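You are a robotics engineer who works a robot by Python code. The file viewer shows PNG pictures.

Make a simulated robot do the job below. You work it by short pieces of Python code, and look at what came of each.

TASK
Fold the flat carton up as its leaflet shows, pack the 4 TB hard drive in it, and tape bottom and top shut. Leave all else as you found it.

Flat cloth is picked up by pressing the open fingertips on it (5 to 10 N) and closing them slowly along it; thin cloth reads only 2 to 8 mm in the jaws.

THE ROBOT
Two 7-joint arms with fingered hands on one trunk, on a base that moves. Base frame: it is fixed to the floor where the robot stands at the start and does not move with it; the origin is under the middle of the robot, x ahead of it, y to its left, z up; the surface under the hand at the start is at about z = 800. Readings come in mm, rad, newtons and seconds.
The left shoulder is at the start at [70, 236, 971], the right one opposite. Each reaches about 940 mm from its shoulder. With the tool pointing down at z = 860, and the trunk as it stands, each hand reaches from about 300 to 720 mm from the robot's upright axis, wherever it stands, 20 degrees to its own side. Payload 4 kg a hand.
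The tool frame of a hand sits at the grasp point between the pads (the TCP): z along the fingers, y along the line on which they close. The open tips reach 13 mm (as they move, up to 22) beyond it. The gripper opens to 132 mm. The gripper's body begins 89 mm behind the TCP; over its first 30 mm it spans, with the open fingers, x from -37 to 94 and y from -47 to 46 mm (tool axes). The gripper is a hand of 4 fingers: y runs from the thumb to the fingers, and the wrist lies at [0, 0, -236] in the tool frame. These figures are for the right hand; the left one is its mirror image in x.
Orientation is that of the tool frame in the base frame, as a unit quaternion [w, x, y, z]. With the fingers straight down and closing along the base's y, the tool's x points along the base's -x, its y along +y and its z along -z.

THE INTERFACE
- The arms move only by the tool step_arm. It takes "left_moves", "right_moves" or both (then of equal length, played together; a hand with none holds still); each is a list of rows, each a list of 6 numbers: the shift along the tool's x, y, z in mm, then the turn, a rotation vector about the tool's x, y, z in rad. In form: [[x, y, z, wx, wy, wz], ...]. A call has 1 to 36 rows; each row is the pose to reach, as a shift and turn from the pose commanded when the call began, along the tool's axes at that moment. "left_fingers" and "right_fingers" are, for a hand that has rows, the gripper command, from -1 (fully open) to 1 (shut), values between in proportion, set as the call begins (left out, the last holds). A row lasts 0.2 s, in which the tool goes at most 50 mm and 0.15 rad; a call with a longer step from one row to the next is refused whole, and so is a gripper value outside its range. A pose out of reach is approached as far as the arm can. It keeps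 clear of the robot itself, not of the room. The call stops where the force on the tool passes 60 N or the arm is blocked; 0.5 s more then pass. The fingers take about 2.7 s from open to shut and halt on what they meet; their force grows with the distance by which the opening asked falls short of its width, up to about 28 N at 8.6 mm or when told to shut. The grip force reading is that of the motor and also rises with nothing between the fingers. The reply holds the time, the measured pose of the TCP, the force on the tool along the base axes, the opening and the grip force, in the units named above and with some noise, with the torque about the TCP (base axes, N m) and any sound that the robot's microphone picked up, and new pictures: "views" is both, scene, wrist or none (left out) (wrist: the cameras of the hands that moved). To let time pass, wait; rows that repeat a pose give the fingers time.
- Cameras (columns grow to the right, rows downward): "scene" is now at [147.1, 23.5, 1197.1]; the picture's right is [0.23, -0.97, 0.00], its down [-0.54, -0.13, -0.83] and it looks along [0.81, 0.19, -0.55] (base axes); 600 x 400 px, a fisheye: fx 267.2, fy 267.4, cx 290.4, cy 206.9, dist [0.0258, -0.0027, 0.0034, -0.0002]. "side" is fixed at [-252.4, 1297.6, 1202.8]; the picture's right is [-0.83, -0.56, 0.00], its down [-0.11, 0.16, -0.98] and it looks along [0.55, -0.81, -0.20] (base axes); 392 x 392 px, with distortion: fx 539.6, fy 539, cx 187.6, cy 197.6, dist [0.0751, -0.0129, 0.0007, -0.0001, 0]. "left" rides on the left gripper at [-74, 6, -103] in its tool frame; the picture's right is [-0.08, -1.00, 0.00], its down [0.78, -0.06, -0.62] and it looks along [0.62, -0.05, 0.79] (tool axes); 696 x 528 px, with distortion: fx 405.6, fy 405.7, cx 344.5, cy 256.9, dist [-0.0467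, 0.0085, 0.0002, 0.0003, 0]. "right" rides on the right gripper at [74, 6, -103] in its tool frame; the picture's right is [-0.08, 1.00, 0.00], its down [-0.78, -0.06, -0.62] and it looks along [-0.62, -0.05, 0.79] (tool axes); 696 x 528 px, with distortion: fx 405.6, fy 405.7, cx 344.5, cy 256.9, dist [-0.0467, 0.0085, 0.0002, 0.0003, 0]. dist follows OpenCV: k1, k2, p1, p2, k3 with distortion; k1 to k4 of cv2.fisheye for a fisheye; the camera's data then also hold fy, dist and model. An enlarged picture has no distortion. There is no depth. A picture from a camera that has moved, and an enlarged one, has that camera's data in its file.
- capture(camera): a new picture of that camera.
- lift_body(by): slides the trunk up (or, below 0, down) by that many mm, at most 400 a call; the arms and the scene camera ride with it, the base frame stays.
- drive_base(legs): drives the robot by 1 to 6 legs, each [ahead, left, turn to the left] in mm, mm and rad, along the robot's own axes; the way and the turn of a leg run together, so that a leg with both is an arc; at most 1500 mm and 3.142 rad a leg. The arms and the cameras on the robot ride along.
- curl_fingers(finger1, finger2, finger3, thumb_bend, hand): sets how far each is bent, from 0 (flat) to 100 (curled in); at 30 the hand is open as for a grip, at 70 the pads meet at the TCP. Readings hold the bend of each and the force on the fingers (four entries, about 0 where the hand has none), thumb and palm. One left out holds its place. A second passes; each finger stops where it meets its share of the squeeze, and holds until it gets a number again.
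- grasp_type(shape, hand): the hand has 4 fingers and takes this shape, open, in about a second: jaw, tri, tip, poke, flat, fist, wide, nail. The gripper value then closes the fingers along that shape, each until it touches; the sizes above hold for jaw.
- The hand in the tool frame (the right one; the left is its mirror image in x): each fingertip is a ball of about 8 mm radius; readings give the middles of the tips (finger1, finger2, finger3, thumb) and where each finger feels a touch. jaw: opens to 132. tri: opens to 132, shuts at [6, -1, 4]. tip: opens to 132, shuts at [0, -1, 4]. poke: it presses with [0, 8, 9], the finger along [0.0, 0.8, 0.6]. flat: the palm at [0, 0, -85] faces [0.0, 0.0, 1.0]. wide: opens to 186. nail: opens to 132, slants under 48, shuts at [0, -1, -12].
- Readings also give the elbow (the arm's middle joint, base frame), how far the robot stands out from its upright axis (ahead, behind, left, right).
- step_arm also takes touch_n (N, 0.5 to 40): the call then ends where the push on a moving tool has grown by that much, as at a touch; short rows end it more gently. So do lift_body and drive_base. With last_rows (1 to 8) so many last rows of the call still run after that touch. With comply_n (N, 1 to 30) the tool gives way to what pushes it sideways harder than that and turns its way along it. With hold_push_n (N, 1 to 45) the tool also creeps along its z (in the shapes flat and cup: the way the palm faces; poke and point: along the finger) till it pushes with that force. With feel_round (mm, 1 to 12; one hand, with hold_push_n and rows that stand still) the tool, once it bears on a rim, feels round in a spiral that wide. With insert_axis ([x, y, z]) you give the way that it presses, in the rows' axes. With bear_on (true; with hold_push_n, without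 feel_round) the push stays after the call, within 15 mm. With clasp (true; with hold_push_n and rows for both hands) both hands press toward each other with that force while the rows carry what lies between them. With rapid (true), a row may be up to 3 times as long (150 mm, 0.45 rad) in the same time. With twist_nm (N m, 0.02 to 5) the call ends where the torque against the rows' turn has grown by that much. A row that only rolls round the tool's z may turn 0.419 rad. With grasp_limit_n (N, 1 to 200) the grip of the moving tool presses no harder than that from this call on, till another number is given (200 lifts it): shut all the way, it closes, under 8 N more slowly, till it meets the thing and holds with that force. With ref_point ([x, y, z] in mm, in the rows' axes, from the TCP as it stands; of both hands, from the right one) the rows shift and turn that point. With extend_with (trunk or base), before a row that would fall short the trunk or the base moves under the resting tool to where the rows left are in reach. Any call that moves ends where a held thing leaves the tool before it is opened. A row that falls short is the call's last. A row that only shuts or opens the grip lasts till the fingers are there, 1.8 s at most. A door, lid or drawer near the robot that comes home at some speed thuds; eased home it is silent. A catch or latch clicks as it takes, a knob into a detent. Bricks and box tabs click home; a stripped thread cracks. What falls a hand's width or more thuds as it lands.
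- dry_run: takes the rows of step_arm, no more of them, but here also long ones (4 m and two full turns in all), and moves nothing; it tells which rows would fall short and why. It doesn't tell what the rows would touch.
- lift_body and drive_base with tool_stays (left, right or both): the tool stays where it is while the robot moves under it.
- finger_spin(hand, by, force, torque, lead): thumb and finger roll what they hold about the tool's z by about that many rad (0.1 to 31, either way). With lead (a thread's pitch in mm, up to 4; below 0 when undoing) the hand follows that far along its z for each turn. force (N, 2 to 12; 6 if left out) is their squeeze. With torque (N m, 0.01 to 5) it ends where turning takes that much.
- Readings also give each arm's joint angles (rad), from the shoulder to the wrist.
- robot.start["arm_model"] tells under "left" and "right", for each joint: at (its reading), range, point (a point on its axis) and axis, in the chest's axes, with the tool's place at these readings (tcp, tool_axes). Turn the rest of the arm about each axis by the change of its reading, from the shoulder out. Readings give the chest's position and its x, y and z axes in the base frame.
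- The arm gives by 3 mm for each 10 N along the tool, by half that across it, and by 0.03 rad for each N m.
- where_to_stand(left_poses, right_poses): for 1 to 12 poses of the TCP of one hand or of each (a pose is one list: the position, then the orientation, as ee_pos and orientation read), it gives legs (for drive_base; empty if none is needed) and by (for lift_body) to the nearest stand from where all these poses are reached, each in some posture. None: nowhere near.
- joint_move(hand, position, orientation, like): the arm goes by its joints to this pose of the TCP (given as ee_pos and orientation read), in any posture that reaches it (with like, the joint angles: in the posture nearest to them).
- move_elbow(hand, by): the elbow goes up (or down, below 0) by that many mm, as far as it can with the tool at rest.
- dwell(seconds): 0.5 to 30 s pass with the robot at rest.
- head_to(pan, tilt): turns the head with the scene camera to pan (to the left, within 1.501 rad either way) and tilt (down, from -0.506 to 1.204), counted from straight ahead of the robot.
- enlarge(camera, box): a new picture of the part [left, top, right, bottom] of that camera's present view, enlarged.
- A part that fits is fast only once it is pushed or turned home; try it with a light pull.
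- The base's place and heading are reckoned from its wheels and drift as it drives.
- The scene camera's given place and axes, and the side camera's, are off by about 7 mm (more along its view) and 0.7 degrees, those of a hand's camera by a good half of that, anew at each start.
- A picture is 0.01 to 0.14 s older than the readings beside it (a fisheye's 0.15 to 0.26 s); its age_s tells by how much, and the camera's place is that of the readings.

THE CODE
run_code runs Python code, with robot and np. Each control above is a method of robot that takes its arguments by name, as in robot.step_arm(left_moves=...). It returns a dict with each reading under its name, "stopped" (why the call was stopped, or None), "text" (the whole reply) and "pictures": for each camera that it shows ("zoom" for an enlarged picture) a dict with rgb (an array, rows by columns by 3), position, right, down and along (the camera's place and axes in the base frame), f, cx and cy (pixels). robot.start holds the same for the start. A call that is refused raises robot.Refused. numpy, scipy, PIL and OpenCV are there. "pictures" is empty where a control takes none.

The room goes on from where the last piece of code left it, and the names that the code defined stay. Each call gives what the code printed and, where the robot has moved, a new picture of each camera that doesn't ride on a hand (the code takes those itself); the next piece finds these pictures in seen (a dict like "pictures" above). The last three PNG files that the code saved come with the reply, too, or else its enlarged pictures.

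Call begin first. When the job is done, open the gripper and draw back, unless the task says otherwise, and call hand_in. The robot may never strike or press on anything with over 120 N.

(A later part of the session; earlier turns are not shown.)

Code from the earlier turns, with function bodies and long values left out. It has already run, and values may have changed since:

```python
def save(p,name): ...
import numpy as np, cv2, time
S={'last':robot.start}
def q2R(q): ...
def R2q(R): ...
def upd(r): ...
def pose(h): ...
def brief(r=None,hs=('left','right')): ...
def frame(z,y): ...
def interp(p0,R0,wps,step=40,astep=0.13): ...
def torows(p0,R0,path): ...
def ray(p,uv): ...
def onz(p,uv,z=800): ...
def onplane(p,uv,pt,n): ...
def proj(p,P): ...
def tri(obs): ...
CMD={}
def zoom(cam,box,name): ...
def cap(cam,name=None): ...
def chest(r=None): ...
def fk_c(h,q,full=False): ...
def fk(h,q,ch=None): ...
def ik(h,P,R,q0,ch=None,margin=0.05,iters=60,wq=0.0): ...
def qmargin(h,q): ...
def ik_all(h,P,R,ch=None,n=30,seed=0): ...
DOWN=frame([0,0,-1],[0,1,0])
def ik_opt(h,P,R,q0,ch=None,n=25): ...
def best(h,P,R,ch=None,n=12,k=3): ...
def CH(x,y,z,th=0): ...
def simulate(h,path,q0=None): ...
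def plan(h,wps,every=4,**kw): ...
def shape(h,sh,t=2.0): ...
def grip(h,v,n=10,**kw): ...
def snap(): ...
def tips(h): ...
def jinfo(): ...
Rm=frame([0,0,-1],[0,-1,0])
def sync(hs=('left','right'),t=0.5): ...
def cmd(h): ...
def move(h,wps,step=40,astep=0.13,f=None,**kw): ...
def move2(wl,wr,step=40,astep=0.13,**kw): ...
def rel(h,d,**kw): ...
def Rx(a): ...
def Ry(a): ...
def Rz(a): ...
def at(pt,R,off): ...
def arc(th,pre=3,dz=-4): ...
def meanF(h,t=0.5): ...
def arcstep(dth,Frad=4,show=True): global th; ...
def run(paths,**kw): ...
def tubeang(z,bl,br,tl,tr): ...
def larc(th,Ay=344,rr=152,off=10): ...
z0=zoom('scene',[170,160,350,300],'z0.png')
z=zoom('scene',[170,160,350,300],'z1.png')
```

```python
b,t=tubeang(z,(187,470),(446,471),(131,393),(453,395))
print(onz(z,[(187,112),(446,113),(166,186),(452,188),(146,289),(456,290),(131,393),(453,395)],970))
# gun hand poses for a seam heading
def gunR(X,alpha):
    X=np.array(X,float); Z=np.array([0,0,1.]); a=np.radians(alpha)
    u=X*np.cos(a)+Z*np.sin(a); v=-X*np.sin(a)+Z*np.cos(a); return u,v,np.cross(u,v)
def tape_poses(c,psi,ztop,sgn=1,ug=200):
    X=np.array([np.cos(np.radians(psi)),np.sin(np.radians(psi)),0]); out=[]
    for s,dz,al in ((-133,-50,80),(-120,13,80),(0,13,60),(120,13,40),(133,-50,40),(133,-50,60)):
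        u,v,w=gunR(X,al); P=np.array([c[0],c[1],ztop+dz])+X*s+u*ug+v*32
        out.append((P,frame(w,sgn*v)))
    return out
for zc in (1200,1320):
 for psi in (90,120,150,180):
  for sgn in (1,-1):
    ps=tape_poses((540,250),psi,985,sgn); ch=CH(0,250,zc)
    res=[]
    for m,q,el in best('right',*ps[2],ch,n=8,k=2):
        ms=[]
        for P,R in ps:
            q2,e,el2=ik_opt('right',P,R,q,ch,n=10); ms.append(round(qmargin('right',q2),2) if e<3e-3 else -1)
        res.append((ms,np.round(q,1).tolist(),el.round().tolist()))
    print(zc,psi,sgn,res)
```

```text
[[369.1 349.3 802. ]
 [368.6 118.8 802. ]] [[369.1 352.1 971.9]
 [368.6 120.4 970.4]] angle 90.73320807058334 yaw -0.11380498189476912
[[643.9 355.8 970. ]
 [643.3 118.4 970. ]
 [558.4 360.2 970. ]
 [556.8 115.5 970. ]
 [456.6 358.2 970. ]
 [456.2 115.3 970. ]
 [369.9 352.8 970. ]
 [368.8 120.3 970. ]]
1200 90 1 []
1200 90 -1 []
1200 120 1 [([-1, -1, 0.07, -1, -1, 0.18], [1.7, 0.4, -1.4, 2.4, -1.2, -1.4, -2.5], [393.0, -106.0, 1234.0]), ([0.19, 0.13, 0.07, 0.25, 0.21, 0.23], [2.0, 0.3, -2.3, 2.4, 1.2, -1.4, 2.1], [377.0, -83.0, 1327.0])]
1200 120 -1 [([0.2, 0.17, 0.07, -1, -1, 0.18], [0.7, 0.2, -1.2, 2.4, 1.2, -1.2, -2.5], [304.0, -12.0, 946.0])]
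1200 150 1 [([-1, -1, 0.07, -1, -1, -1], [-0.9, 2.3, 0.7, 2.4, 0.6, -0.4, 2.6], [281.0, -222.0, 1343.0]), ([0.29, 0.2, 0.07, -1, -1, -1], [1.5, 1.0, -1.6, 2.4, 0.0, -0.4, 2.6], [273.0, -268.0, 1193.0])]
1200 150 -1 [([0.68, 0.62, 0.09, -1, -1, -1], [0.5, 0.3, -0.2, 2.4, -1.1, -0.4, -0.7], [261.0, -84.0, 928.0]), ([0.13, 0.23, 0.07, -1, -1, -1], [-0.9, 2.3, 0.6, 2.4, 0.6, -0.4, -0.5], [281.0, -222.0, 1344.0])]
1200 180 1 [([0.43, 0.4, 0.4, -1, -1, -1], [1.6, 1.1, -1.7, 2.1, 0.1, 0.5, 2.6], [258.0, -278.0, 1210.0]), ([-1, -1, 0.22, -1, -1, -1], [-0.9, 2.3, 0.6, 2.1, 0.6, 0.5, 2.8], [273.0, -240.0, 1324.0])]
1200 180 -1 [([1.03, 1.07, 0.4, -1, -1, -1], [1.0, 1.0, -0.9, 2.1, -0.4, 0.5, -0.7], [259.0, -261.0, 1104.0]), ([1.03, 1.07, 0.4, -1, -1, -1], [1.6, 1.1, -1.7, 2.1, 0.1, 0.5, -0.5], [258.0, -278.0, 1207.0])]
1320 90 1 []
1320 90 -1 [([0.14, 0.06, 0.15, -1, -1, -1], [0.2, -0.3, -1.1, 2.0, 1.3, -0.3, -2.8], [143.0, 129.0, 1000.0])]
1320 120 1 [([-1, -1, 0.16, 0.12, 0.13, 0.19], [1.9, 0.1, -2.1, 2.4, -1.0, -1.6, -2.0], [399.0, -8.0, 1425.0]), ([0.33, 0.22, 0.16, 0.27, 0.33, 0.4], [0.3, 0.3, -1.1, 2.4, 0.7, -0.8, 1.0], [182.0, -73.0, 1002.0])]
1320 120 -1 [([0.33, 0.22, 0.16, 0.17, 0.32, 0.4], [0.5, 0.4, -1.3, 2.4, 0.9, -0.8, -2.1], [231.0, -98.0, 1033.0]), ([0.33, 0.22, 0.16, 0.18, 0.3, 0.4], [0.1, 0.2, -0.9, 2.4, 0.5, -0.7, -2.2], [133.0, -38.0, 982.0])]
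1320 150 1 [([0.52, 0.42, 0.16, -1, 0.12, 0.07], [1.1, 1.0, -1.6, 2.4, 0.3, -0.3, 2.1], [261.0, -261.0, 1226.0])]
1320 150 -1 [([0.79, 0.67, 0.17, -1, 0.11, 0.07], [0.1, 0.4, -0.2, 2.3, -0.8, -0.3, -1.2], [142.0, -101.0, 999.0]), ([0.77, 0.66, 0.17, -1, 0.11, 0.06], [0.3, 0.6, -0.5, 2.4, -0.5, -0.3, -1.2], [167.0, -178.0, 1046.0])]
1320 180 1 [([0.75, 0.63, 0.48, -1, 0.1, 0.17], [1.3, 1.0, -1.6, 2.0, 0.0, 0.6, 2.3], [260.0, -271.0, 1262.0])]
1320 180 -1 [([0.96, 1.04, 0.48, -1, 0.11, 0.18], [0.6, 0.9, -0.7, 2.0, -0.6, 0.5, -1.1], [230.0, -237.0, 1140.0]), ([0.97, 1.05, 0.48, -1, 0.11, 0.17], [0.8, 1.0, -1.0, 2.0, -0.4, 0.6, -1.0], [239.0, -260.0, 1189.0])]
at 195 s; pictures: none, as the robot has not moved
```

```python
RL=frame([0,-1,0],[0,0,1]); RR=frame([0,1,0],[0,0,1])
def chk(h,ps,ch,q0):
    q=np.array(q0); out=[]
    for P,R in ps:
        q2,e,el=ik(h,P,R,q,ch)
        if e<3e-3: q2,e,el=ik_opt(h,P,R,q2,ch,n=8); q=q2
        out.append((round(qmargin(h,q2),2) if e<3e-3 else -1))
    return out,np.round(q,1).tolist(),el.round().tolist()
for bx,by,zc in ((0,153,1320),(0,240,1320),(0,240,1200),(0,240,1100)):
    ch=CH(bx,by,zc); print(bx,by,zc)
    for h,R,y,s in (('left',RL,371,1),('right',RR,101,-1)):
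        p0,R0=pose(h)
        ps=interp(p0,R0,[([506,y+s*40,950],R),([506,y,886],R),([506,y,980],R),([506,y,980],Ry(90)@R),([520,y,937],Ry(90)@R)],step=100,astep=0.5)
        print(h,*chk(h,ps,ch,S['last'][h+'_joint angles']))
```

```text
0 153 1320
left [0.44, 0.59, 0.83, 0.56, 0.56, 0.71, 0.71, 0.71, 0.71, 0.72, 0.63] [0.8, 0.9, -1.4, 1.1, -0.5, 1.4, 2.0] [253.0, 637.0, 1164.0]
right [0.56, 0.14, -1, -1, -1, -1, -1, -1, -1, -1, -1, -1, -1, -1] [1.6, 0.7, -2.4, 2.0, -0.3, -0.8, -2.9] [347.0, -232.0, 1175.0]
0 240 1320
left [0.49, 0.67, 0.87, 0.79, 0.78, 0.92, 0.93, 0.92, 0.93, 0.89, 0.86] [0.7, 0.8, -1.3, 1.2, -0.6, 1.2, 2.0] [251.0, 708.0, 1138.0]
right [0.42, -1, -1, -1, -1, -1, -1, -1, -1, -1, -1, -1, -1, 0.14] [1.1, 0.7, -2.3, 0.9, 1.3, 1.0, -2.9] [310.0, -189.0, 1160.0]
0 240 1200
left [0.42, 0.55, 0.79, 0.91, 0.95, 0.81, 0.81, 0.81, 0.81, 0.69, 0.74] [0.7, 1.0, -1.0, 1.5, -0.6, 1.0, 2.3] [221.0, 748.0, 1049.0]
right [0.4, 0.08, -1, -1, -1, -1, -1, -1, -1, -1, -1, -1, -1, -1] [1.9, 1.1, -2.4, 2.3, -0.5, -0.6, -2.9] [317.0, -235.0, 1152.0]
0 240 1100
left [0.34, 0.5, 0.7, 0.75, 0.8, 0.67, 0.67, 0.67, 0.68, 0.52, 0.59] [0.7, 1.0, -0.7, 1.7, -0.7, 0.9, 2.4] [211.0, 757.0, 957.0]
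right [0.33, 0.14, -1, -1, -1, -1, -1, -1, -1, -1, -1, -1, -1, -1] [1.7, 1.2, -1.8, 2.4, -1.1, -0.4, -2.7] [287.0, -266.0, 1116.0]
at 195 s; pictures: none, as the robot has not moved
```

```python
for bx,by,zc in ((0,153,1320),(0,240,1320),(0,240,1200)):
    ch=CH(bx,by,zc); print(bx,by,zc)
    h,R,y,s='right',RR,101,-1
    p0,R0=pose(h)
    ps=interp(p0,R0,[([500,-20,950],Rm),([500,-20,950],frame([0,0,-1],[-1,0,0])),([500,-20,950],DOWN),([506,y+s*40,950],R),([506,y,886],R),([506,y,980],R),([506,y,980],Ry(90)@R),([520,y,937],Ry(90)@R)],step=100,astep=0.5)
    print(h,*chk(h,ps,ch,S['last'][h+'_joint angles']))
```

```text
0 153 1320
right [0.4, 0.38, 0.37, 0.35, 0.38, 0.37, 0.35, 0.38, 0.37, 0.35, 0.53, 0.68, 0.89, 0.97, 0.95, 1.02, 1.02, 1.02, 1.02, 0.86, 0.92] [0.7, 0.7, -1.2, 1.3, -0.5, 1.0, 2.1] [257.0, -289.0, 1112.0]
0 240 1320
right [0.41, 0.31, 0.35, 0.34, 0.33, 0.31, 0.35, 0.34, 0.33, 0.31, 0.48, 0.66, 0.86, 0.78, 0.76, 0.91, 0.91, 0.91, 0.92, 0.89, 0.84] [0.8, 0.8, -1.3, 1.2, -0.6, 1.2, 2.0] [251.0, -232.0, 1140.0]
0 240 1200
right [0.32, 0.25, 0.25, 0.25, 0.27, 0.28, 0.26, 0.25, 0.27, 0.27, 0.39, 0.53, 0.77, 0.9, 0.94, 0.81, 0.82, 0.82, 0.82, 0.7, 0.79] [0.7, 1.0, -0.9, 1.5, -0.7, 1.0, 2.2] [219.0, -269.0, 1044.0]
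at 195 s; pictures: none, as the robot has not moved
```

```python
move2([([505,520,1020],Rm)],[([500,-60,1020],Rm)])
shape('right','jaw',1.0)
r=upd(robot.drive_base(legs=[[0,87,0]])); print(r['stopped'],r['robot x, y, heading']); sync()
move('right',[([500,0,1020],frame([0,0,-1],[-1,0,0])),([500,-10,1020],DOWN)])
move2([([506,440,930],RL)],[([506,30,930],RR)],lf=-0.5,rf=-0.5)
sync(); jinfo(); print(tips('left'),tips('right'))
z=zoom('scene',[200,160,380,300],'z1.png')
pl=cap('left','l.png'); pr=cap('right','r.png')
```

```text
t 197.1 stopped: None
left p [506.4, 519.5, 1018.1] z [0.0, -0.0, -1.0] y [0.0, -1.0, 0.0] F [-0.3, 0.8, -0.3] gap 131.1 ff [0.0, 0.0, 0.0, 0.0, 0.1, 0.0]
right p [496.8, -60.6, 1020.0] z [-0.0, -0.0, -1.0] y [0.0, -1.0, 0.0] F [0.0, 0.4, 0.0] gap 185.1 ff [0.0, 0.1, 0.0, 0.0, 0.1, 0.0]
None [2.6, 236.2, -0.001]
t 207.6 stopped: None
right p [498.2, -11.6, 1018.3] z [0.0, 0.0, -1.0] y [-0.0, 1.0, 0.0] F [0.5, 0.1, -0.2] gap 131.6 ff [0.1, 0.0, 0.0, 0.0, 0.0, 0.0]
t 211.5 stopped: None
left p [506.2, 439.8, 927.0] z [-0.0, -1.0, -0.0] y [-0.0, -0.0, 1.0] F [-0.3, 0.3, -1.0] gap 99.1 ff [0.0, 0.0, 0.0, 0.0, 0.1, 0.0]
right p [504.7, 30.4, 927.8] z [-0.0, 1.0, 0.0] y [0.0, -0.0, 1.0] F [0.3, -0.4, 0.0] gap 98.2 ff [0.0, 0.0, 0.1, 0.1, 0.0, 0.0]
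left q [0.824, 0.929, -1.545, 1.169, -0.089, 1.33, 0.754] elbow [238.4, 730.2, 1170.9]
right q [0.831, 0.932, -1.588, 1.164, 0.04, 1.342, 0.855] elbow [241.4, -260.5, 1172.4]
[[482.1 434.7 984.4]
 [504.8 433.4 984.4]
 [529.5 434.  984.7]
 [506.2 436.1 867.9]] [[481.   35.7 985.6]
 [504.7  35.2 986.2]
 [527.8  35.7 985.4]
 [504.7  34.7 869. ]]
at 212 s; pictures: scene, side, z1.png, l.png, r.png
```

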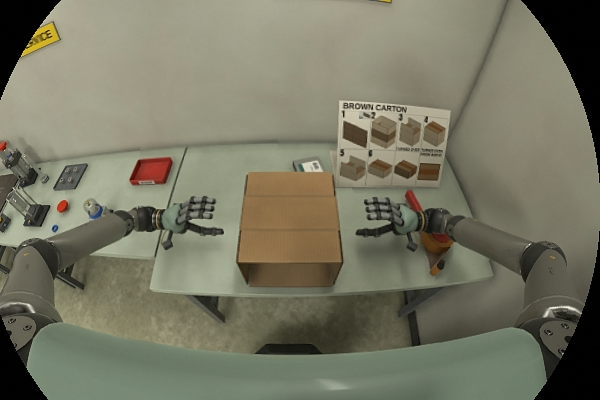

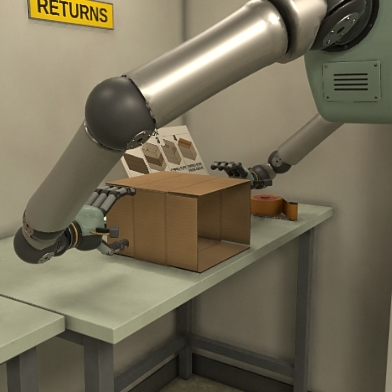

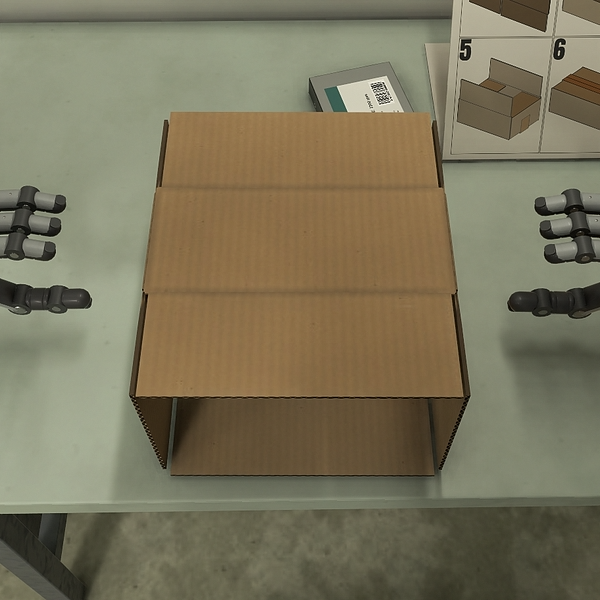

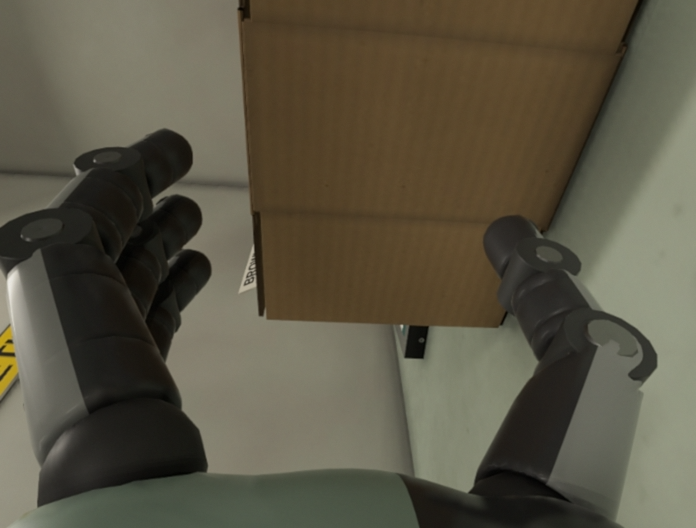

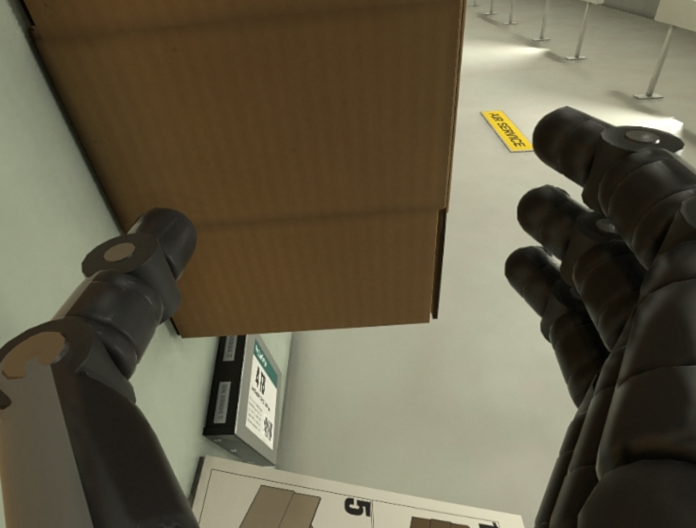

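```python
print(onz(z,[(170,112),(432,112),(154,188),(445,188),(143,294),(457,293),(136,397),(464,398)],970))
print(onplane(pl,[(247,20),(625,53),(252,211),(546,228)],[0,358,0],[0,1,0]))
print(onplane(pr,[(447,209),(35,36),(178,335),(431,322)],[0,113,0],[0,1,0]))
move2([([506,390,927],RL),([506,385,903],RL)],[([506,80,927],RR),([506,85,903],RR)],lf=-0.1,rf=-0.1)
print(tips('left'),tips('right'))
zoom('side',[150,140,320,290],'z1.png');
```

```text
[[643.2 355.2 970. ]
 [643.5 118.6 970. ]
 [556.6 360.6 970. ]
 [556.9 115.4 970. ]
 [453.7 358.4 970. ]
 [454.9 116.3 970. ]
 [369.2 353.9 970. ]
 [368.7 120.6 970. ]]
[[456.9 358.  970.5]
 [455.9 358.  810.3]
 [547.8 358.  973.7]
 [546.7 358.  811.1]]
[[549.  113.  980.8]
 [448.6 113.  801.5]
 [636.8 113.  801.7]
 [637.3 113.  976.8]]
t 213.1 stopped: None
left p [505.5, 385.9, 903.7] z [0.0, -1.0, 0.01] y [-0.0, 0.01, 1.0] F [-0.2, -0.2, 0.6] gap 73.9 ff [0.0, 0.1, 0.0, 0.0, 0.0, 0.0]
right p [508.7, 84.6, 902.2] z [0.0, 1.0, 0.0] y [-0.01, -0.0, 1.0] F [0.0, 0.1, 0.5] gap 74.5 ff [0.0, 0.1, 0.1, 0.0, 0.0, 0.0]
[[483.2 380.9 945.2]
 [505.6 380.2 947.1]
 [528.3 381.  946.1]
 [505.6 381.4 857.2]] [[484.8  89.7 944.8]
 [508.5  89.3 945.4]
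 [531.2  89.4 945.3]
 [508.8  88.7 855.3]]
at 213 s; pictures: scene, side, z1.png
```

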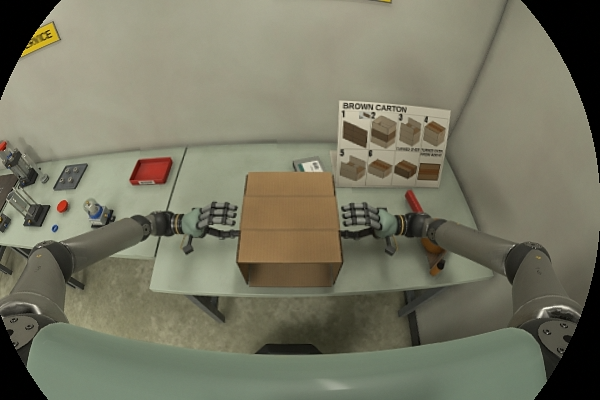

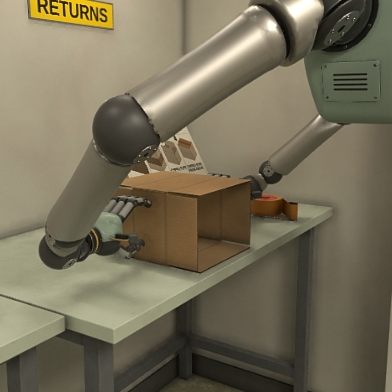

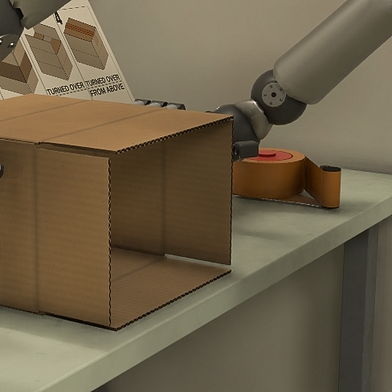

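```python
def FF(t=0.5):
    r=upd(robot.dwell(seconds=t))
    return np.array(r.get('left_mean force',r['left_force'])),np.array(r.get('right_mean force',r['right_force']))
r=move2([([506,366,903],RL)],[([504,106,903],RR)],step=1.5,touch_n=4)
print(FF(),pose('left')[0],pose('right')[0],S['last']['left_finger forces'],S['last']['right_finger forces'])
```

```text
t 216.2 stopped: stopped in row 13 (right hand): the force on the tool changed by as much as was asked; the commanded pose now lies on the row's line, as far along as the tool got
left p [505.4, 375.1, 904.9] z [0.0, -1.0, 0.01] y [0.0, 0.01, 1.0] F [0.7, 0.9, 0.6] gap 74.1 ff [0.0, 0.6, 0.2, 0.0, 0.1, 0.0]
right p [505.4, 97.7, 903.9] z [0.0, 1.0, 0.0] y [-0.01, -0.0, 1.0] F [0.1, 0.3, 0.2] gap 71.2 ff [0.5, 0.0, 0.1, 0.0, 0.1, 0.1]
(array([0.3, 0.5, 0.1]), array([-0. , -0.1, -0.3])) [505.4 375.2 904.9] [505.4  97.7 903.9] [0.0, 0.4, 0.1, 0.1, 0.1, 0.0] [0.3, 0.0, 0.1, 0.1, 0.0, 0.1]
at 217 s; pictures: scene, side
```

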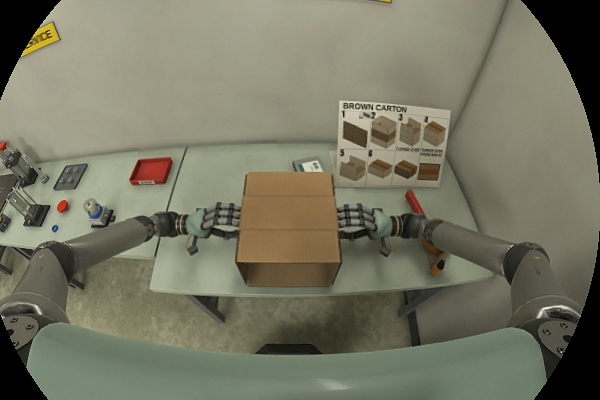

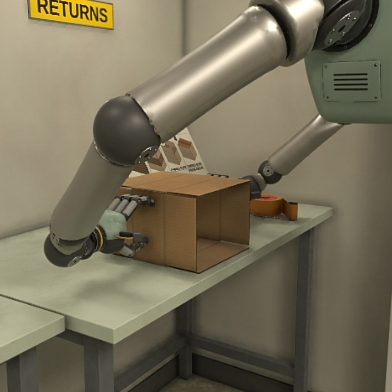

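```python
def rel2(dl,dr,**kw): return move2([(CMD['left'][0]+np.array(dl,float),None)],[(CMD['right'][0]+np.array(dr,float),None)],**kw)
for i in range(4):
    rel2([0,-1.2,0],[0,1.2,0],show=False); a,b=FF(); print(a,b,S['last']['left_finger forces'],S['last']['right_finger forces'])
    if a[1]>6: break
rel2([0,0,30],[0,0,30],step=10); print(FF())
```

```text
[ 0.3  2.9 -0.3] [-0.4 -2.6  0.1] [0.3, 1.3, 1.0, 0.0, 0.0, 0.1] [1.7, 0.2, 0.6, 0.1, 0.0, 0.1]
[-0.1  5.3 -0.2] [ 0.  -6.5  1.2] [2.7, 2.6, 0.6, 0.1, 0.0, 0.0] [5.3, 0.0, 0.0, 0.1, 1.0, 0.1]
[0.2 7.8 0.1] [-0.6 -7.9  2.1] [3.4, 0.6, 0.8, 0.0, 3.5, 0.0] [3.2, 0.2, 1.4, 0.1, 3.2, 0.0]
t 221.1 stopped: None
left p [506.1, 372.5, 932.8] z [0.0, -1.0, 0.01] y [-0.0, 0.01, 1.0] F [0.1, 8.7, -0.3] gap 72.0 ff [6.7, 0.8, 1.2, 0.0, 0.1, 0.0]
right p [504.0, 97.1, 934.6] z [0.0, 1.0, 0.0] y [-0.0, 0.0, 1.0] F [0.5, -8.3, -0.8] gap 71.9 ff [6.1, 0.5, 1.6, 0.0, 0.5, 0.0]
(array([ 0.2,  8.3, -0.1]), array([ 0.5, -8.8, -0.9]))
at 222 s; pictures: scene, side
```

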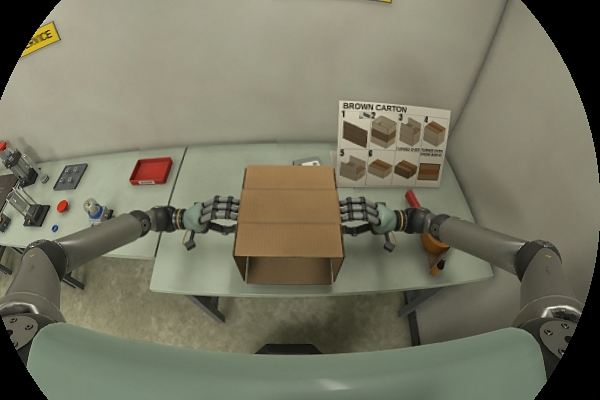

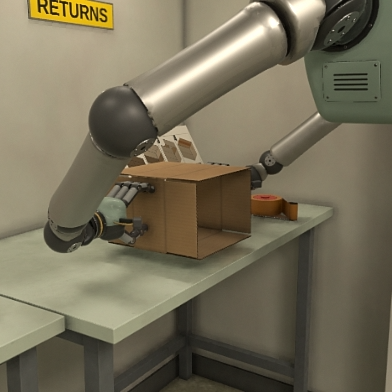

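```python
yl=CMD['left'][0][1]; yr=CMD['right'][0][1]
move2([([510,yl,1005],RL),([520,yl,1005],Ry(90)@RL),([535,yl,960],Ry(90)@RL)],[([508,yr,1005],RR),([518,yr,1005],Ry(90)@RR),([533,yr,960],Ry(90)@RR)],step=15,astep=0.08)
print(FF())
zoom('side',[110,90,300,290],'z1.png');
```

```text
t 227.9 stopped: None
left p [538.0, 373.0, 958.6] z [0.01, -1.0, 0.0] y [1.0, 0.01, -0.0] F [0.2, 7.2, -1.3] gap 72.3 ff [1.6, 2.5, 1.8, 0.0, 1.5, 0.0]
right p [533.2, 97.8, 960.6] z [0.01, 1.0, 0.0] y [1.0, -0.01, 0.01] F [-0.1, -8.0, -0.3] gap 73.0 ff [4.5, 0.0, 1.4, 0.0, 1.6, 0.1]
(array([ 0.2,  6.8, -1.1]), array([ 0.2, -6.7, -0.7]))
at 228 s; pictures: scene, side, z1.png
```

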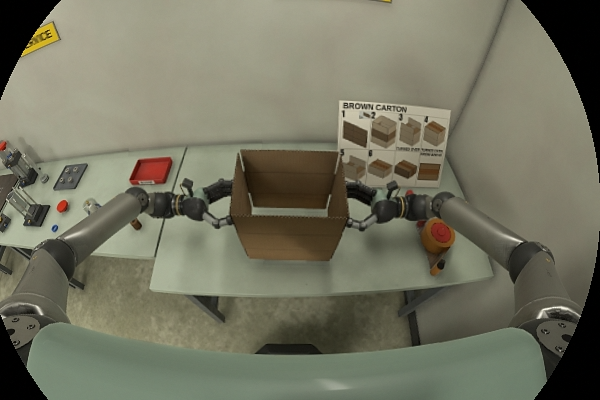

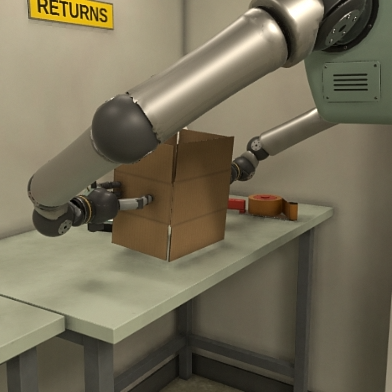

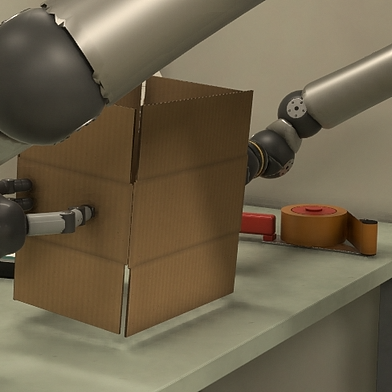

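```python
rel2([5,50,-8],[7,50,-8],step=15)
r=rel2([0,0,-22],[0,0,-22],step=1.5,touch_n=2.5)
print(FF())
```

```text
t 229.8 stopped: None
left p [543.3, 423.6, 950.8] z [0.01, -1.0, -0.0] y [1.0, 0.01, -0.0] F [-0.6, 6.8, -1.4] gap 72.3 ff [0.0, 0.6, 4.1, 0.1, 2.0, 0.1]
right p [540.4, 149.0, 949.5] z [0.01, 1.0, 0.0] y [1.0, -0.01, 0.0] F [0.1, -8.0, 1.7] gap 72.6 ff [2.4, 0.0, 1.5, 0.1, 3.0, 0.0]
t 231.4 stopped: stopped in row 5 (right hand): the force on the tool changed by as much as was asked; the commanded pose now lies on the row's line, as far along as the tool got
left p [541.6, 423.3, 946.5] z [0.02, -1.0, -0.0] y [1.0, 0.02, -0.01] F [-0.7, 0.2, 0.2] gap 72.4 ff [0.1, 0.0, 0.0, 0.0, 0.1, 0.1]
right p [541.3, 148.3, 947.8] z [0.01, 1.0, -0.0] y [1.0, -0.01, 0.0] F [0.2, 0.4, 0.0] gap 72.3 ff [0.0, 0.1, 0.2, 0.0, 0.0, 0.0]
(array([-0.1,  0.1, -0.3]), array([-0.2, -0.2, -0.2]))
at 232 s; pictures: scene, side
```

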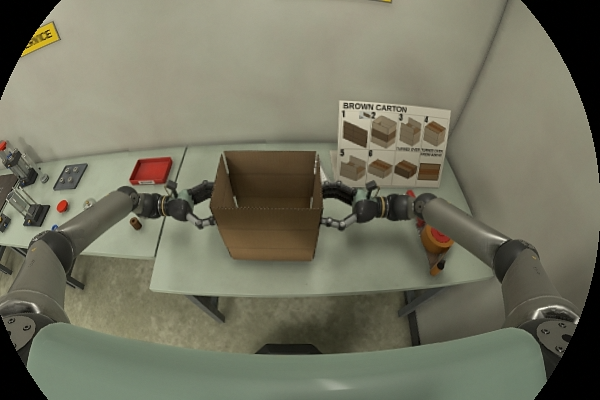

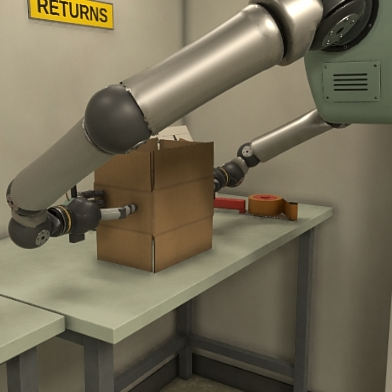

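```python
rel2([0,35,0],[0,-35,0],step=15)
def tiltR(h,el,psi=0):
    s=1 if h=='left' else -1; e=np.radians(el)
    return Rz(psi)@frame([0,-s*np.cos(e),-np.sin(e)],[1,0,0])
move2([([530,480,1060],tiltR('left',30))],[([530,90,1060],tiltR('right',30))],lf=0.7,rf=0.7)
r=upd(robot.lift_body(by=120,tool_stays='both')); sync(); print(r['chest position'],r['stopped']); jinfo()
z=zoom('scene',[185,140,345,290],'z1.png')
```

```text
t 233.5 stopped: None
left p [541.9, 458.4, 946.0] z [0.01, -1.0, -0.0] y [1.0, 0.01, -0.0] F [0.0, -0.2, 0.5] gap 72.4 ff [0.0, 0.0, 0.0, 0.0, 0.0, 0.1]
right p [539.4, 112.2, 946.2] z [0.01, 1.0, -0.0] y [1.0, -0.01, 0.0] F [-0.1, -0.3, -0.1] gap 72.3 ff [0.1, 0.0, 0.0, 0.0, 0.0, 0.0]
t 235.7 stopped: None
left p [529.6, 480.3, 1057.9] z [0.01, -0.86, -0.5] y [1.0, 0.02, -0.0] F [0.6, 1.1, 0.0] gap 19.5 ff [0.0, 0.0, 0.0, 0.0, 0.0, 0.0]
right p [528.5, 89.4, 1059.0] z [0.01, 0.86, -0.5] y [1.0, -0.01, 0.0] F [-0.2, -0.3, -0.6] gap 19.6 ff [0.1, 0.1, 0.0, 0.0, 0.1, 0.0]
[4.7, 236.4, 1447.3] None
left q [1.042, 1.052, -1.405, 1.365, -0.88, 0.813, 1.963] elbow [248.2, 757.6, 1352.7]
right q [1.011, 0.983, -1.393, 1.545, -0.723, 0.621, 2.166] elbow [255.2, -270.6, 1335.8]
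at 239 s; pictures: scene, side, z1.png
```

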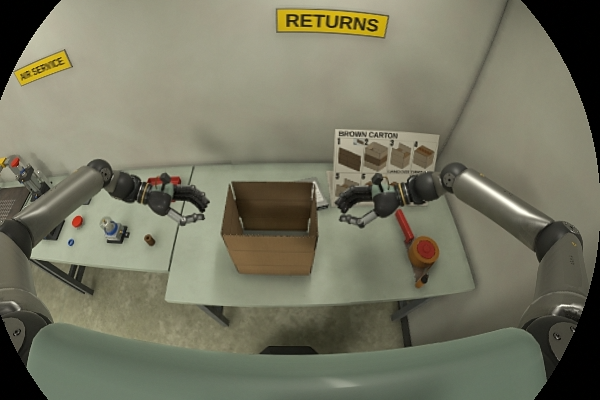

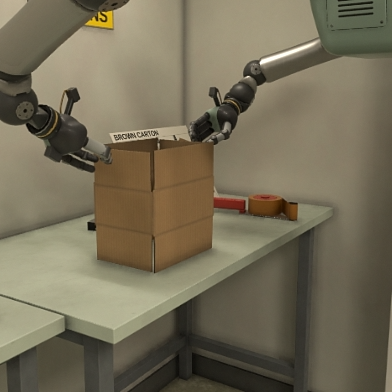

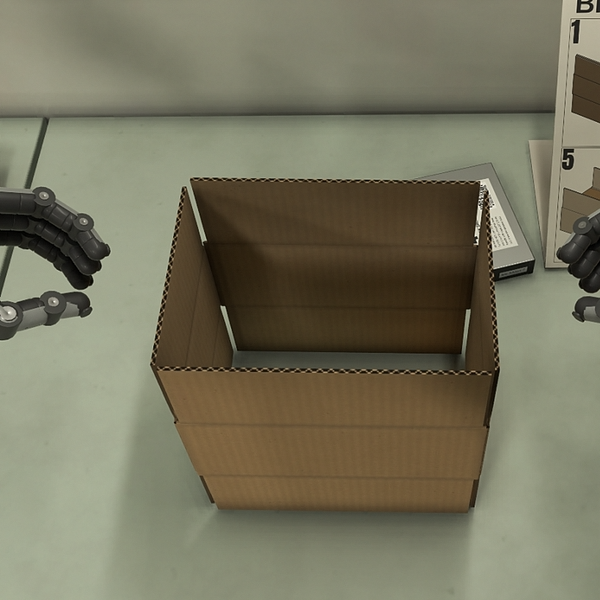

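```python
print('bottom near',onz(z,[(217,509),(469,513)],799))
T=onz(z,[(158,369),(492,374),(191,180),(480,183),(154,364),(185,189),(497,368),(486,188)],1072); print(T)
b=onz(z,[(217,509),(469,513)],799)
print('near face',onplane(z,[(158,369),(492,374),(175,424),(489,428),(196,474),(480,478)],b[0],[1,0,0]))
pl=cap('left','l.png'); pr=cap('right','r.png')
print(S['last']['left_fingertips'])
```

```text
bottom near [[453.2 407.4 799. ]
 [449.7 172.6 799. ]]
[[ 449.7  404.3 1072. ]
 [ 446.1  173.3 1072. ]
 [ 621.4  403.8 1072. ]
 [ 618.6  173.3 1072. ]
 [ 453.6  407.6 1072. ]
 [ 612.   407.4 1072. ]
 [ 450.8  169.6 1072. ]
 [ 613.4  168.8 1072. ]]
near face [[ 453.2  406.1 1065.7]
 [ 453.2  171.9 1059. ]
 [ 453.2  411.3  978.5]
 [ 453.2  167.2  972.1]
 [ 453.2  412.4  881. ]
 [ 453.2  167.3  873.1]]
[[-23.1, 18.2, 4.9], [-0.6, 16.7, 5.0], [23.0, 17.3, 5.2], [-0.1, -19.0, 3.2]]
at 239 s; pictures: l.png, r.png
```

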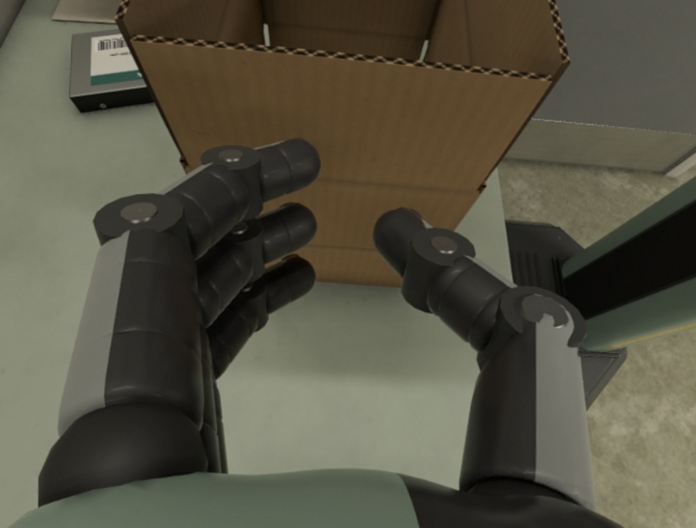

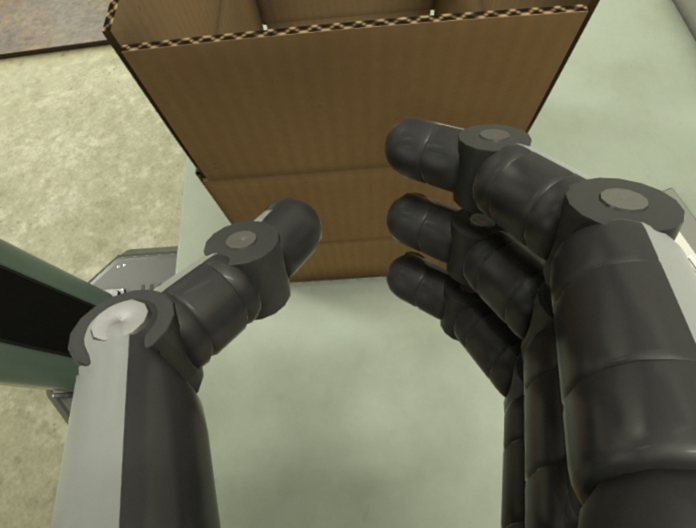

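```python
for o in ([(pl,(133,38)),(z,(185,189))],[(pl,(552,77)),(z,(154,364))],[(pr,(122,49)),(z,(497,368))],[(pr,(586,8)),(z,(486,188))]): print(tri(o))
print(onplane(pl,[(133,38),(552,77),(483,187),(183,160)],[0,409,0],[0,1,0]))
print(onplane(pr,[(122,49),(586,8),(203,178)],[0,164,0],[0,1,0]))
def flap_pose(h,hinge,inward,beta,R,rad,gap=10,T=None):
    # hinge: point on the hinge line; inward: unit vector; flap at beta degrees from upright
    b=np.radians(beta); Z=np.array([0,0,1.]); inward=np.array(inward,float)
    d=Z*np.cos(b)+inward*np.sin(b); n=-inward*np.cos(b)+Z*np.sin(b)
    T=np.array(S['last'][h+'_fingertips'] if T is None else T)@R.T
    mid=np.array([0,0,5.])@R.T
    p=np.array(hinge,float)+d*rad-mid; p=p+n*(gap-((p+T-hinge)@n).min())
    return (p,R)
HL=np.array([534,407,984.]); HR=np.array([532,165,984.])
RLe=tiltR('left',60); RRe=tiltR('right',60)
bs=[(0,52,30),(0,52,10),(15,53,10),(30,55,10),(45,57,10),(60,59,10),(75,62,10),(90,64,10),(105,66,10),(118,68,10)]
WL=[flap_pose('left',HL,[0,-1,0],b,RLe,rd,g) for b,rd,g in bs]; WR=[flap_pose('right',HR,[0,1,0],b,RRe,rd,g) for b,rd,g in bs]
for a,b in zip(WL,WR): print(a[0],b[0])
print(robot.dry_run(left_moves=torows(*CMD['left'],WL),right_moves=torows(*CMD['right'],WR))['text'])
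```

```text
(array([ 613.3,  408.8, 1066. ]), [2.9, 2.9])
(array([ 456.2,  409.8, 1066.3]), [0.8, 0.8])
(array([ 450.5,  169.5, 1072.4]), [0.2, 0.2])
(array([ 618.9,  168.4, 1070.7]), [3.3, 3.3])
[[ 611.1  409.  1064.1]
 [ 454.8  409.  1065. ]
 [ 450.9  409.   986.4]
 [ 614.8  409.   987.7]]
[[ 453.8  164.  1076.6]
 [ 618.6  164.  1076.3]
 [ 450.8  164.   991.3]]
[ 534.   459.5 1040.3] [ 532.   112.7 1040.3]
[ 534.   439.5 1040.3] [ 532.   132.7 1040.3]
[ 534.   421.2 1046.3] [ 532.   150.9 1046.3]
[ 534.   400.6 1046.7] [ 532.   171.4 1046.7]
[ 534.   380.4 1039.9] [ 532.   191.5 1039.9]
[ 534.   363.5 1026.7] [ 532.   208.4 1026.8]
[ 534.   353.8 1020. ] [ 532.   218.2 1020. ]
[ 534.   345.5 1010. ] [ 532.   226.5 1010.2]
[534.  338.9 996.8] [532.  233.2 997.1]
[534.  335.6 982.6] [532.  236.7 983. ]
every row is in reach
left fingertips at the last pose, as now bent (base frame): [[552.0, 313.0, 991.0], [552.0, 333.0, 979.0], [551.0, 353.0, 968.0], [515.0, 334.0, 981.0]]
right fingertips at the last pose, as now bent (base frame): [[550.0, 260.0, 991.0], [550.0, 240.0, 979.0], [550.0, 220.0, 968.0], [513.0, 239.0, 980.0]]
at 239 s; pictures: scene, side
```

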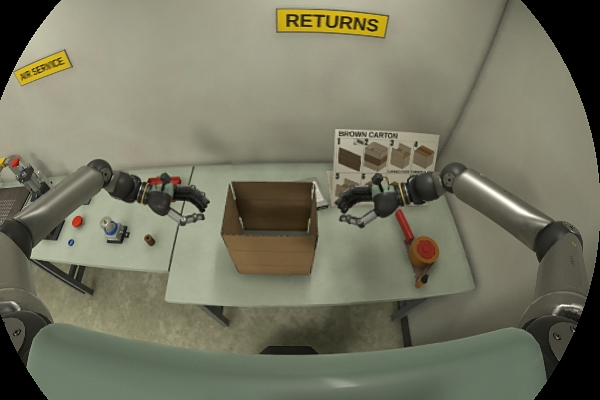

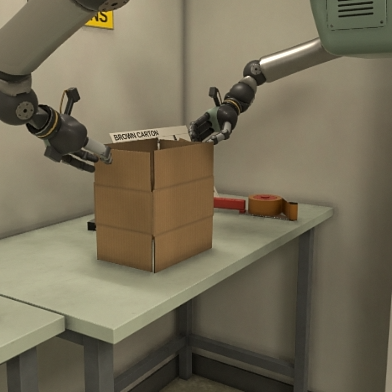

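```python
move2(WL[:1],WR[:1],show=False)
for i in range(1,8):
    move2([WL[i]],[WR[i]],step=5,show=False); print(bs[i][0],*FF(),S['last']['left_finger forces'],S['last']['right_finger forces'])
z=zoom('scene',[185,140,345,290],'z1.png')
pl=cap('left','l.png')
```

```text
0 [ 0.2  0.3 -0.1] [ 0.2 -0.4 -0.3] [0.5, 0.1, 0.0, 0.0, 0.0, 0.1] [0.1, 0.1, 0.0, 0.0, 0.1, 0.0]
15 [-0.2  3.7 -0.3] [ 0.  -3.3 -0.7] [3.0, 0.0, 0.1, 0.1, 0.1, 0.0] [3.0, 0.1, 0.0, 0.0, 0.1, 0.0]
30 [-0.1  4.   1. ] [-0.7 -4.1  0.3] [3.5, 0.0, 0.0, 0.0, 0.0, 0.0] [3.6, 0.0, 0.0, 0.0, 0.1, 0.1]
45 [-0.5  2.6  1.5] [ 0.  -2.8  1.3] [2.8, 0.1, 0.0, 0.0, 0.0, 0.0] [2.8, 0.0, 0.1, 0.0, 0.0, 0.0]
60 [-0.3  2.6  2.6] [ 0.1 -2.5  2.2] [1.1, 1.7, 0.4, 0.0, 0.0, 0.0] [1.6, 0.0, 0.1, 0.0, 1.6, 0.0]
75 [-0.   4.3  4.9] [-0.8 -4.3  4.8] [0.1, 0.0, 5.5, 0.0, 0.0, 0.1] [0.1, 0.0, 5.8, 0.0, 0.0, 0.0]
90 [0.3 1.8 3.9] [-0.1 -1.9  4.1] [0.1, 0.1, 3.9, 0.0, 0.1, 0.0] [0.0, 0.1, 3.3, 0.0, 0.1, 0.1]
at 253 s; pictures: scene, side, z1.png, l.png
```

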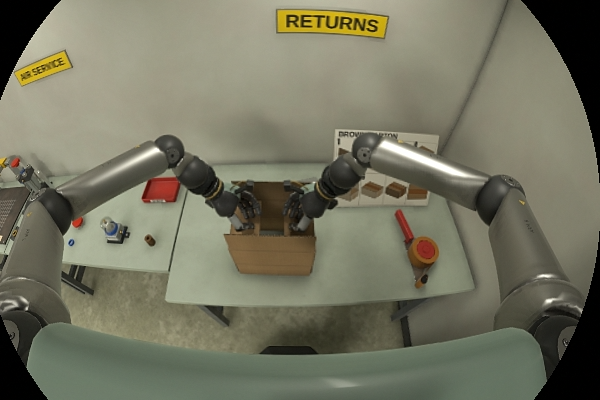

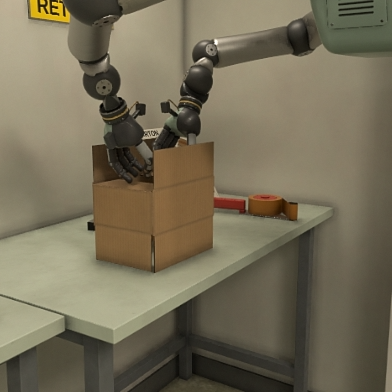

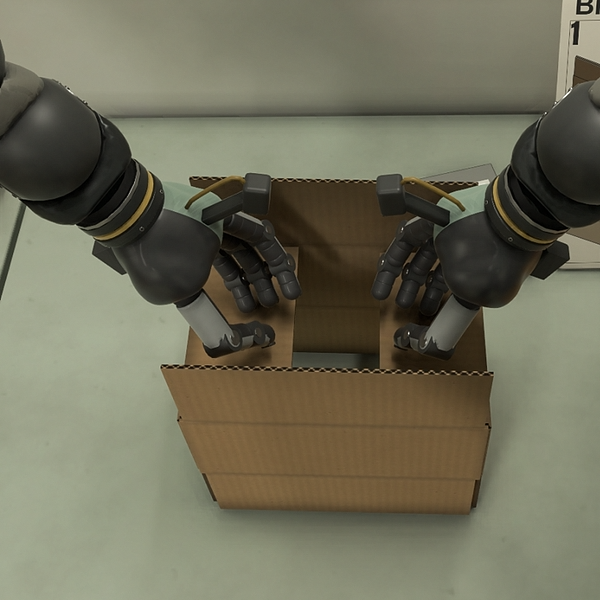

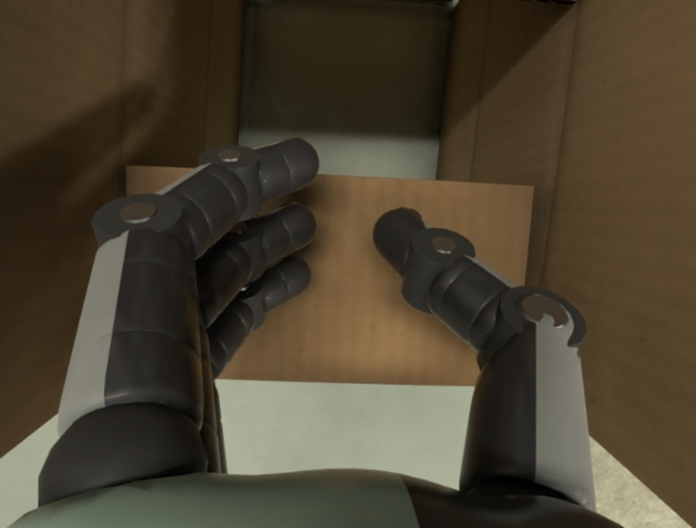

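```python
for b,rd in ((97,65),(104,66),(111,67),(117,68)):
    move2([flap_pose('left',HL,[0,-1,0],b,RLe,rd)],[flap_pose('right',HR,[0,1,0],b,RRe,rd)],step=3,show=False); a,c=FF(); print(b,a,c)
    if max(a[2],c[2])>12: break
pl=cap('left','l.png')
move2([([534,345,1020],RLe),([534,400,1060],RLe)],[([532,227,1020],RRe),([532,172,1060],RRe)],step=10)
z=zoom('scene',[185,140,345,290],'z1.png')
pl2=cap('left','l2.png')
```

```text
97 [0.1 1.  3.5] [ 0.8 -1.2  3.6]
104 [-0.5  1.1  3.1] [-0.4 -0.1  3.5]
111 [ 0.1 -0.6  2.8] [-0.7 -0.   3.1]
117 [ 0.3 -0.8  2.6] [-0.3  0.1  3. ]
t 262.3 stopped: None
left p [535.5, 398.2, 1059.7] z [0.0, -0.5, -0.86] y [1.0, 0.0, 0.0] F [-0.5, -0.3, 0.2] gap 20.0 ff [0.1, 0.0, 0.1, 0.0, 0.1, 0.1]
right p [533.2, 172.1, 1061.6] z [0.0, 0.5, -0.87] y [1.0, -0.0, -0.0] F [0.3, 0.4, 0.3] gap 20.2 ff [0.0, 0.0, 0.0, 0.0, 0.0, 0.1]
at 262 s; pictures: scene, side, l.png, z1.png, l2.png
```

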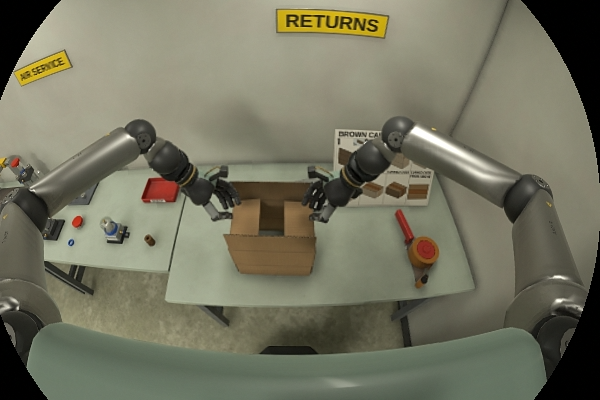

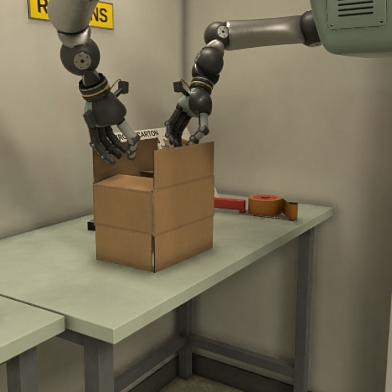

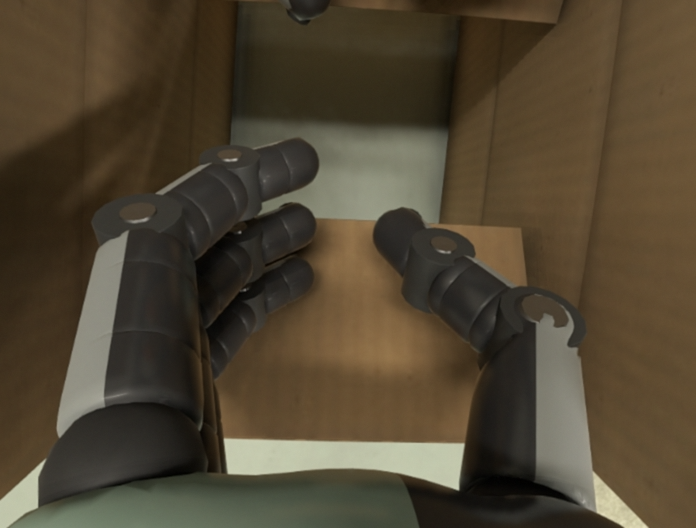

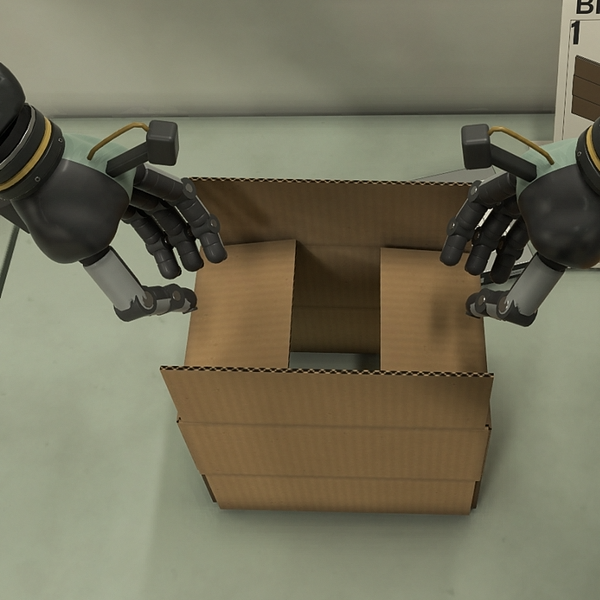

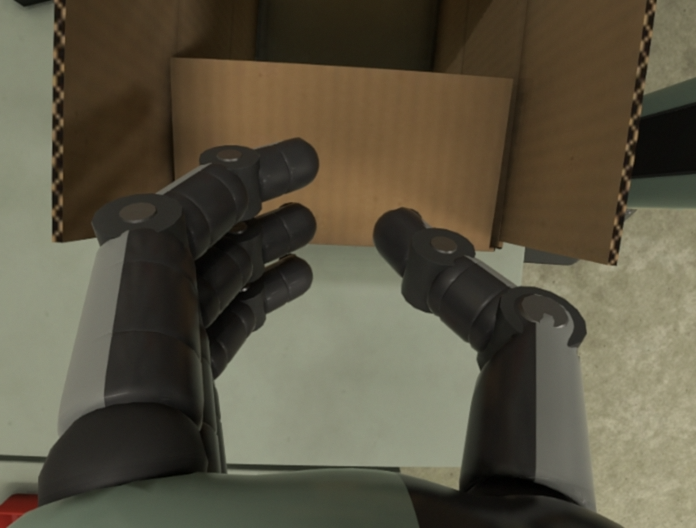

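```python
for bl,br,rd in ((85,85,66),(100,100,68),(112,110,69),(124,119,70)):
    move2([flap_pose('left',HL,[0,-1,0],bl,RLe,rd)],[flap_pose('right',HR,[0,1,0],br,RRe,rd)],step=5 if bl>90 else 15,show=False)
print(FF())
move2([([534,345,1020],RLe),([534,400,1060],RLe),([534,450,1120],RLe)],[([532,227,1020],RRe),([532,172,1060],RRe),([532,100,1120],RRe)],step=15)
z=zoom('scene',[185,140,345,290],'z1.png')
zoom('side',[80,120,230,280],'z2.png');
```

```text
(array([ 0.4, -0.2,  2.9]), array([-0.3, -0.2,  2.6]))
t 271.2 stopped: None
left p [533.6, 447.6, 1121.5] z [0.0, -0.5, -0.86] y [1.0, 0.0, -0.0] F [0.6, -0.2, -0.8] gap 19.9 ff [0.0, 0.1, 0.1, 0.0, 0.0, 0.0]
right p [531.3, 100.8, 1118.7] z [0.0, 0.5, -0.87] y [1.0, -0.01, -0.0] F [0.0, 0.0, -0.2] gap 20.5 ff [0.1, 0.0, 0.1, 0.1, 0.0, 0.1]
at 271 s; pictures: scene, side, z1.png, z2.png
```

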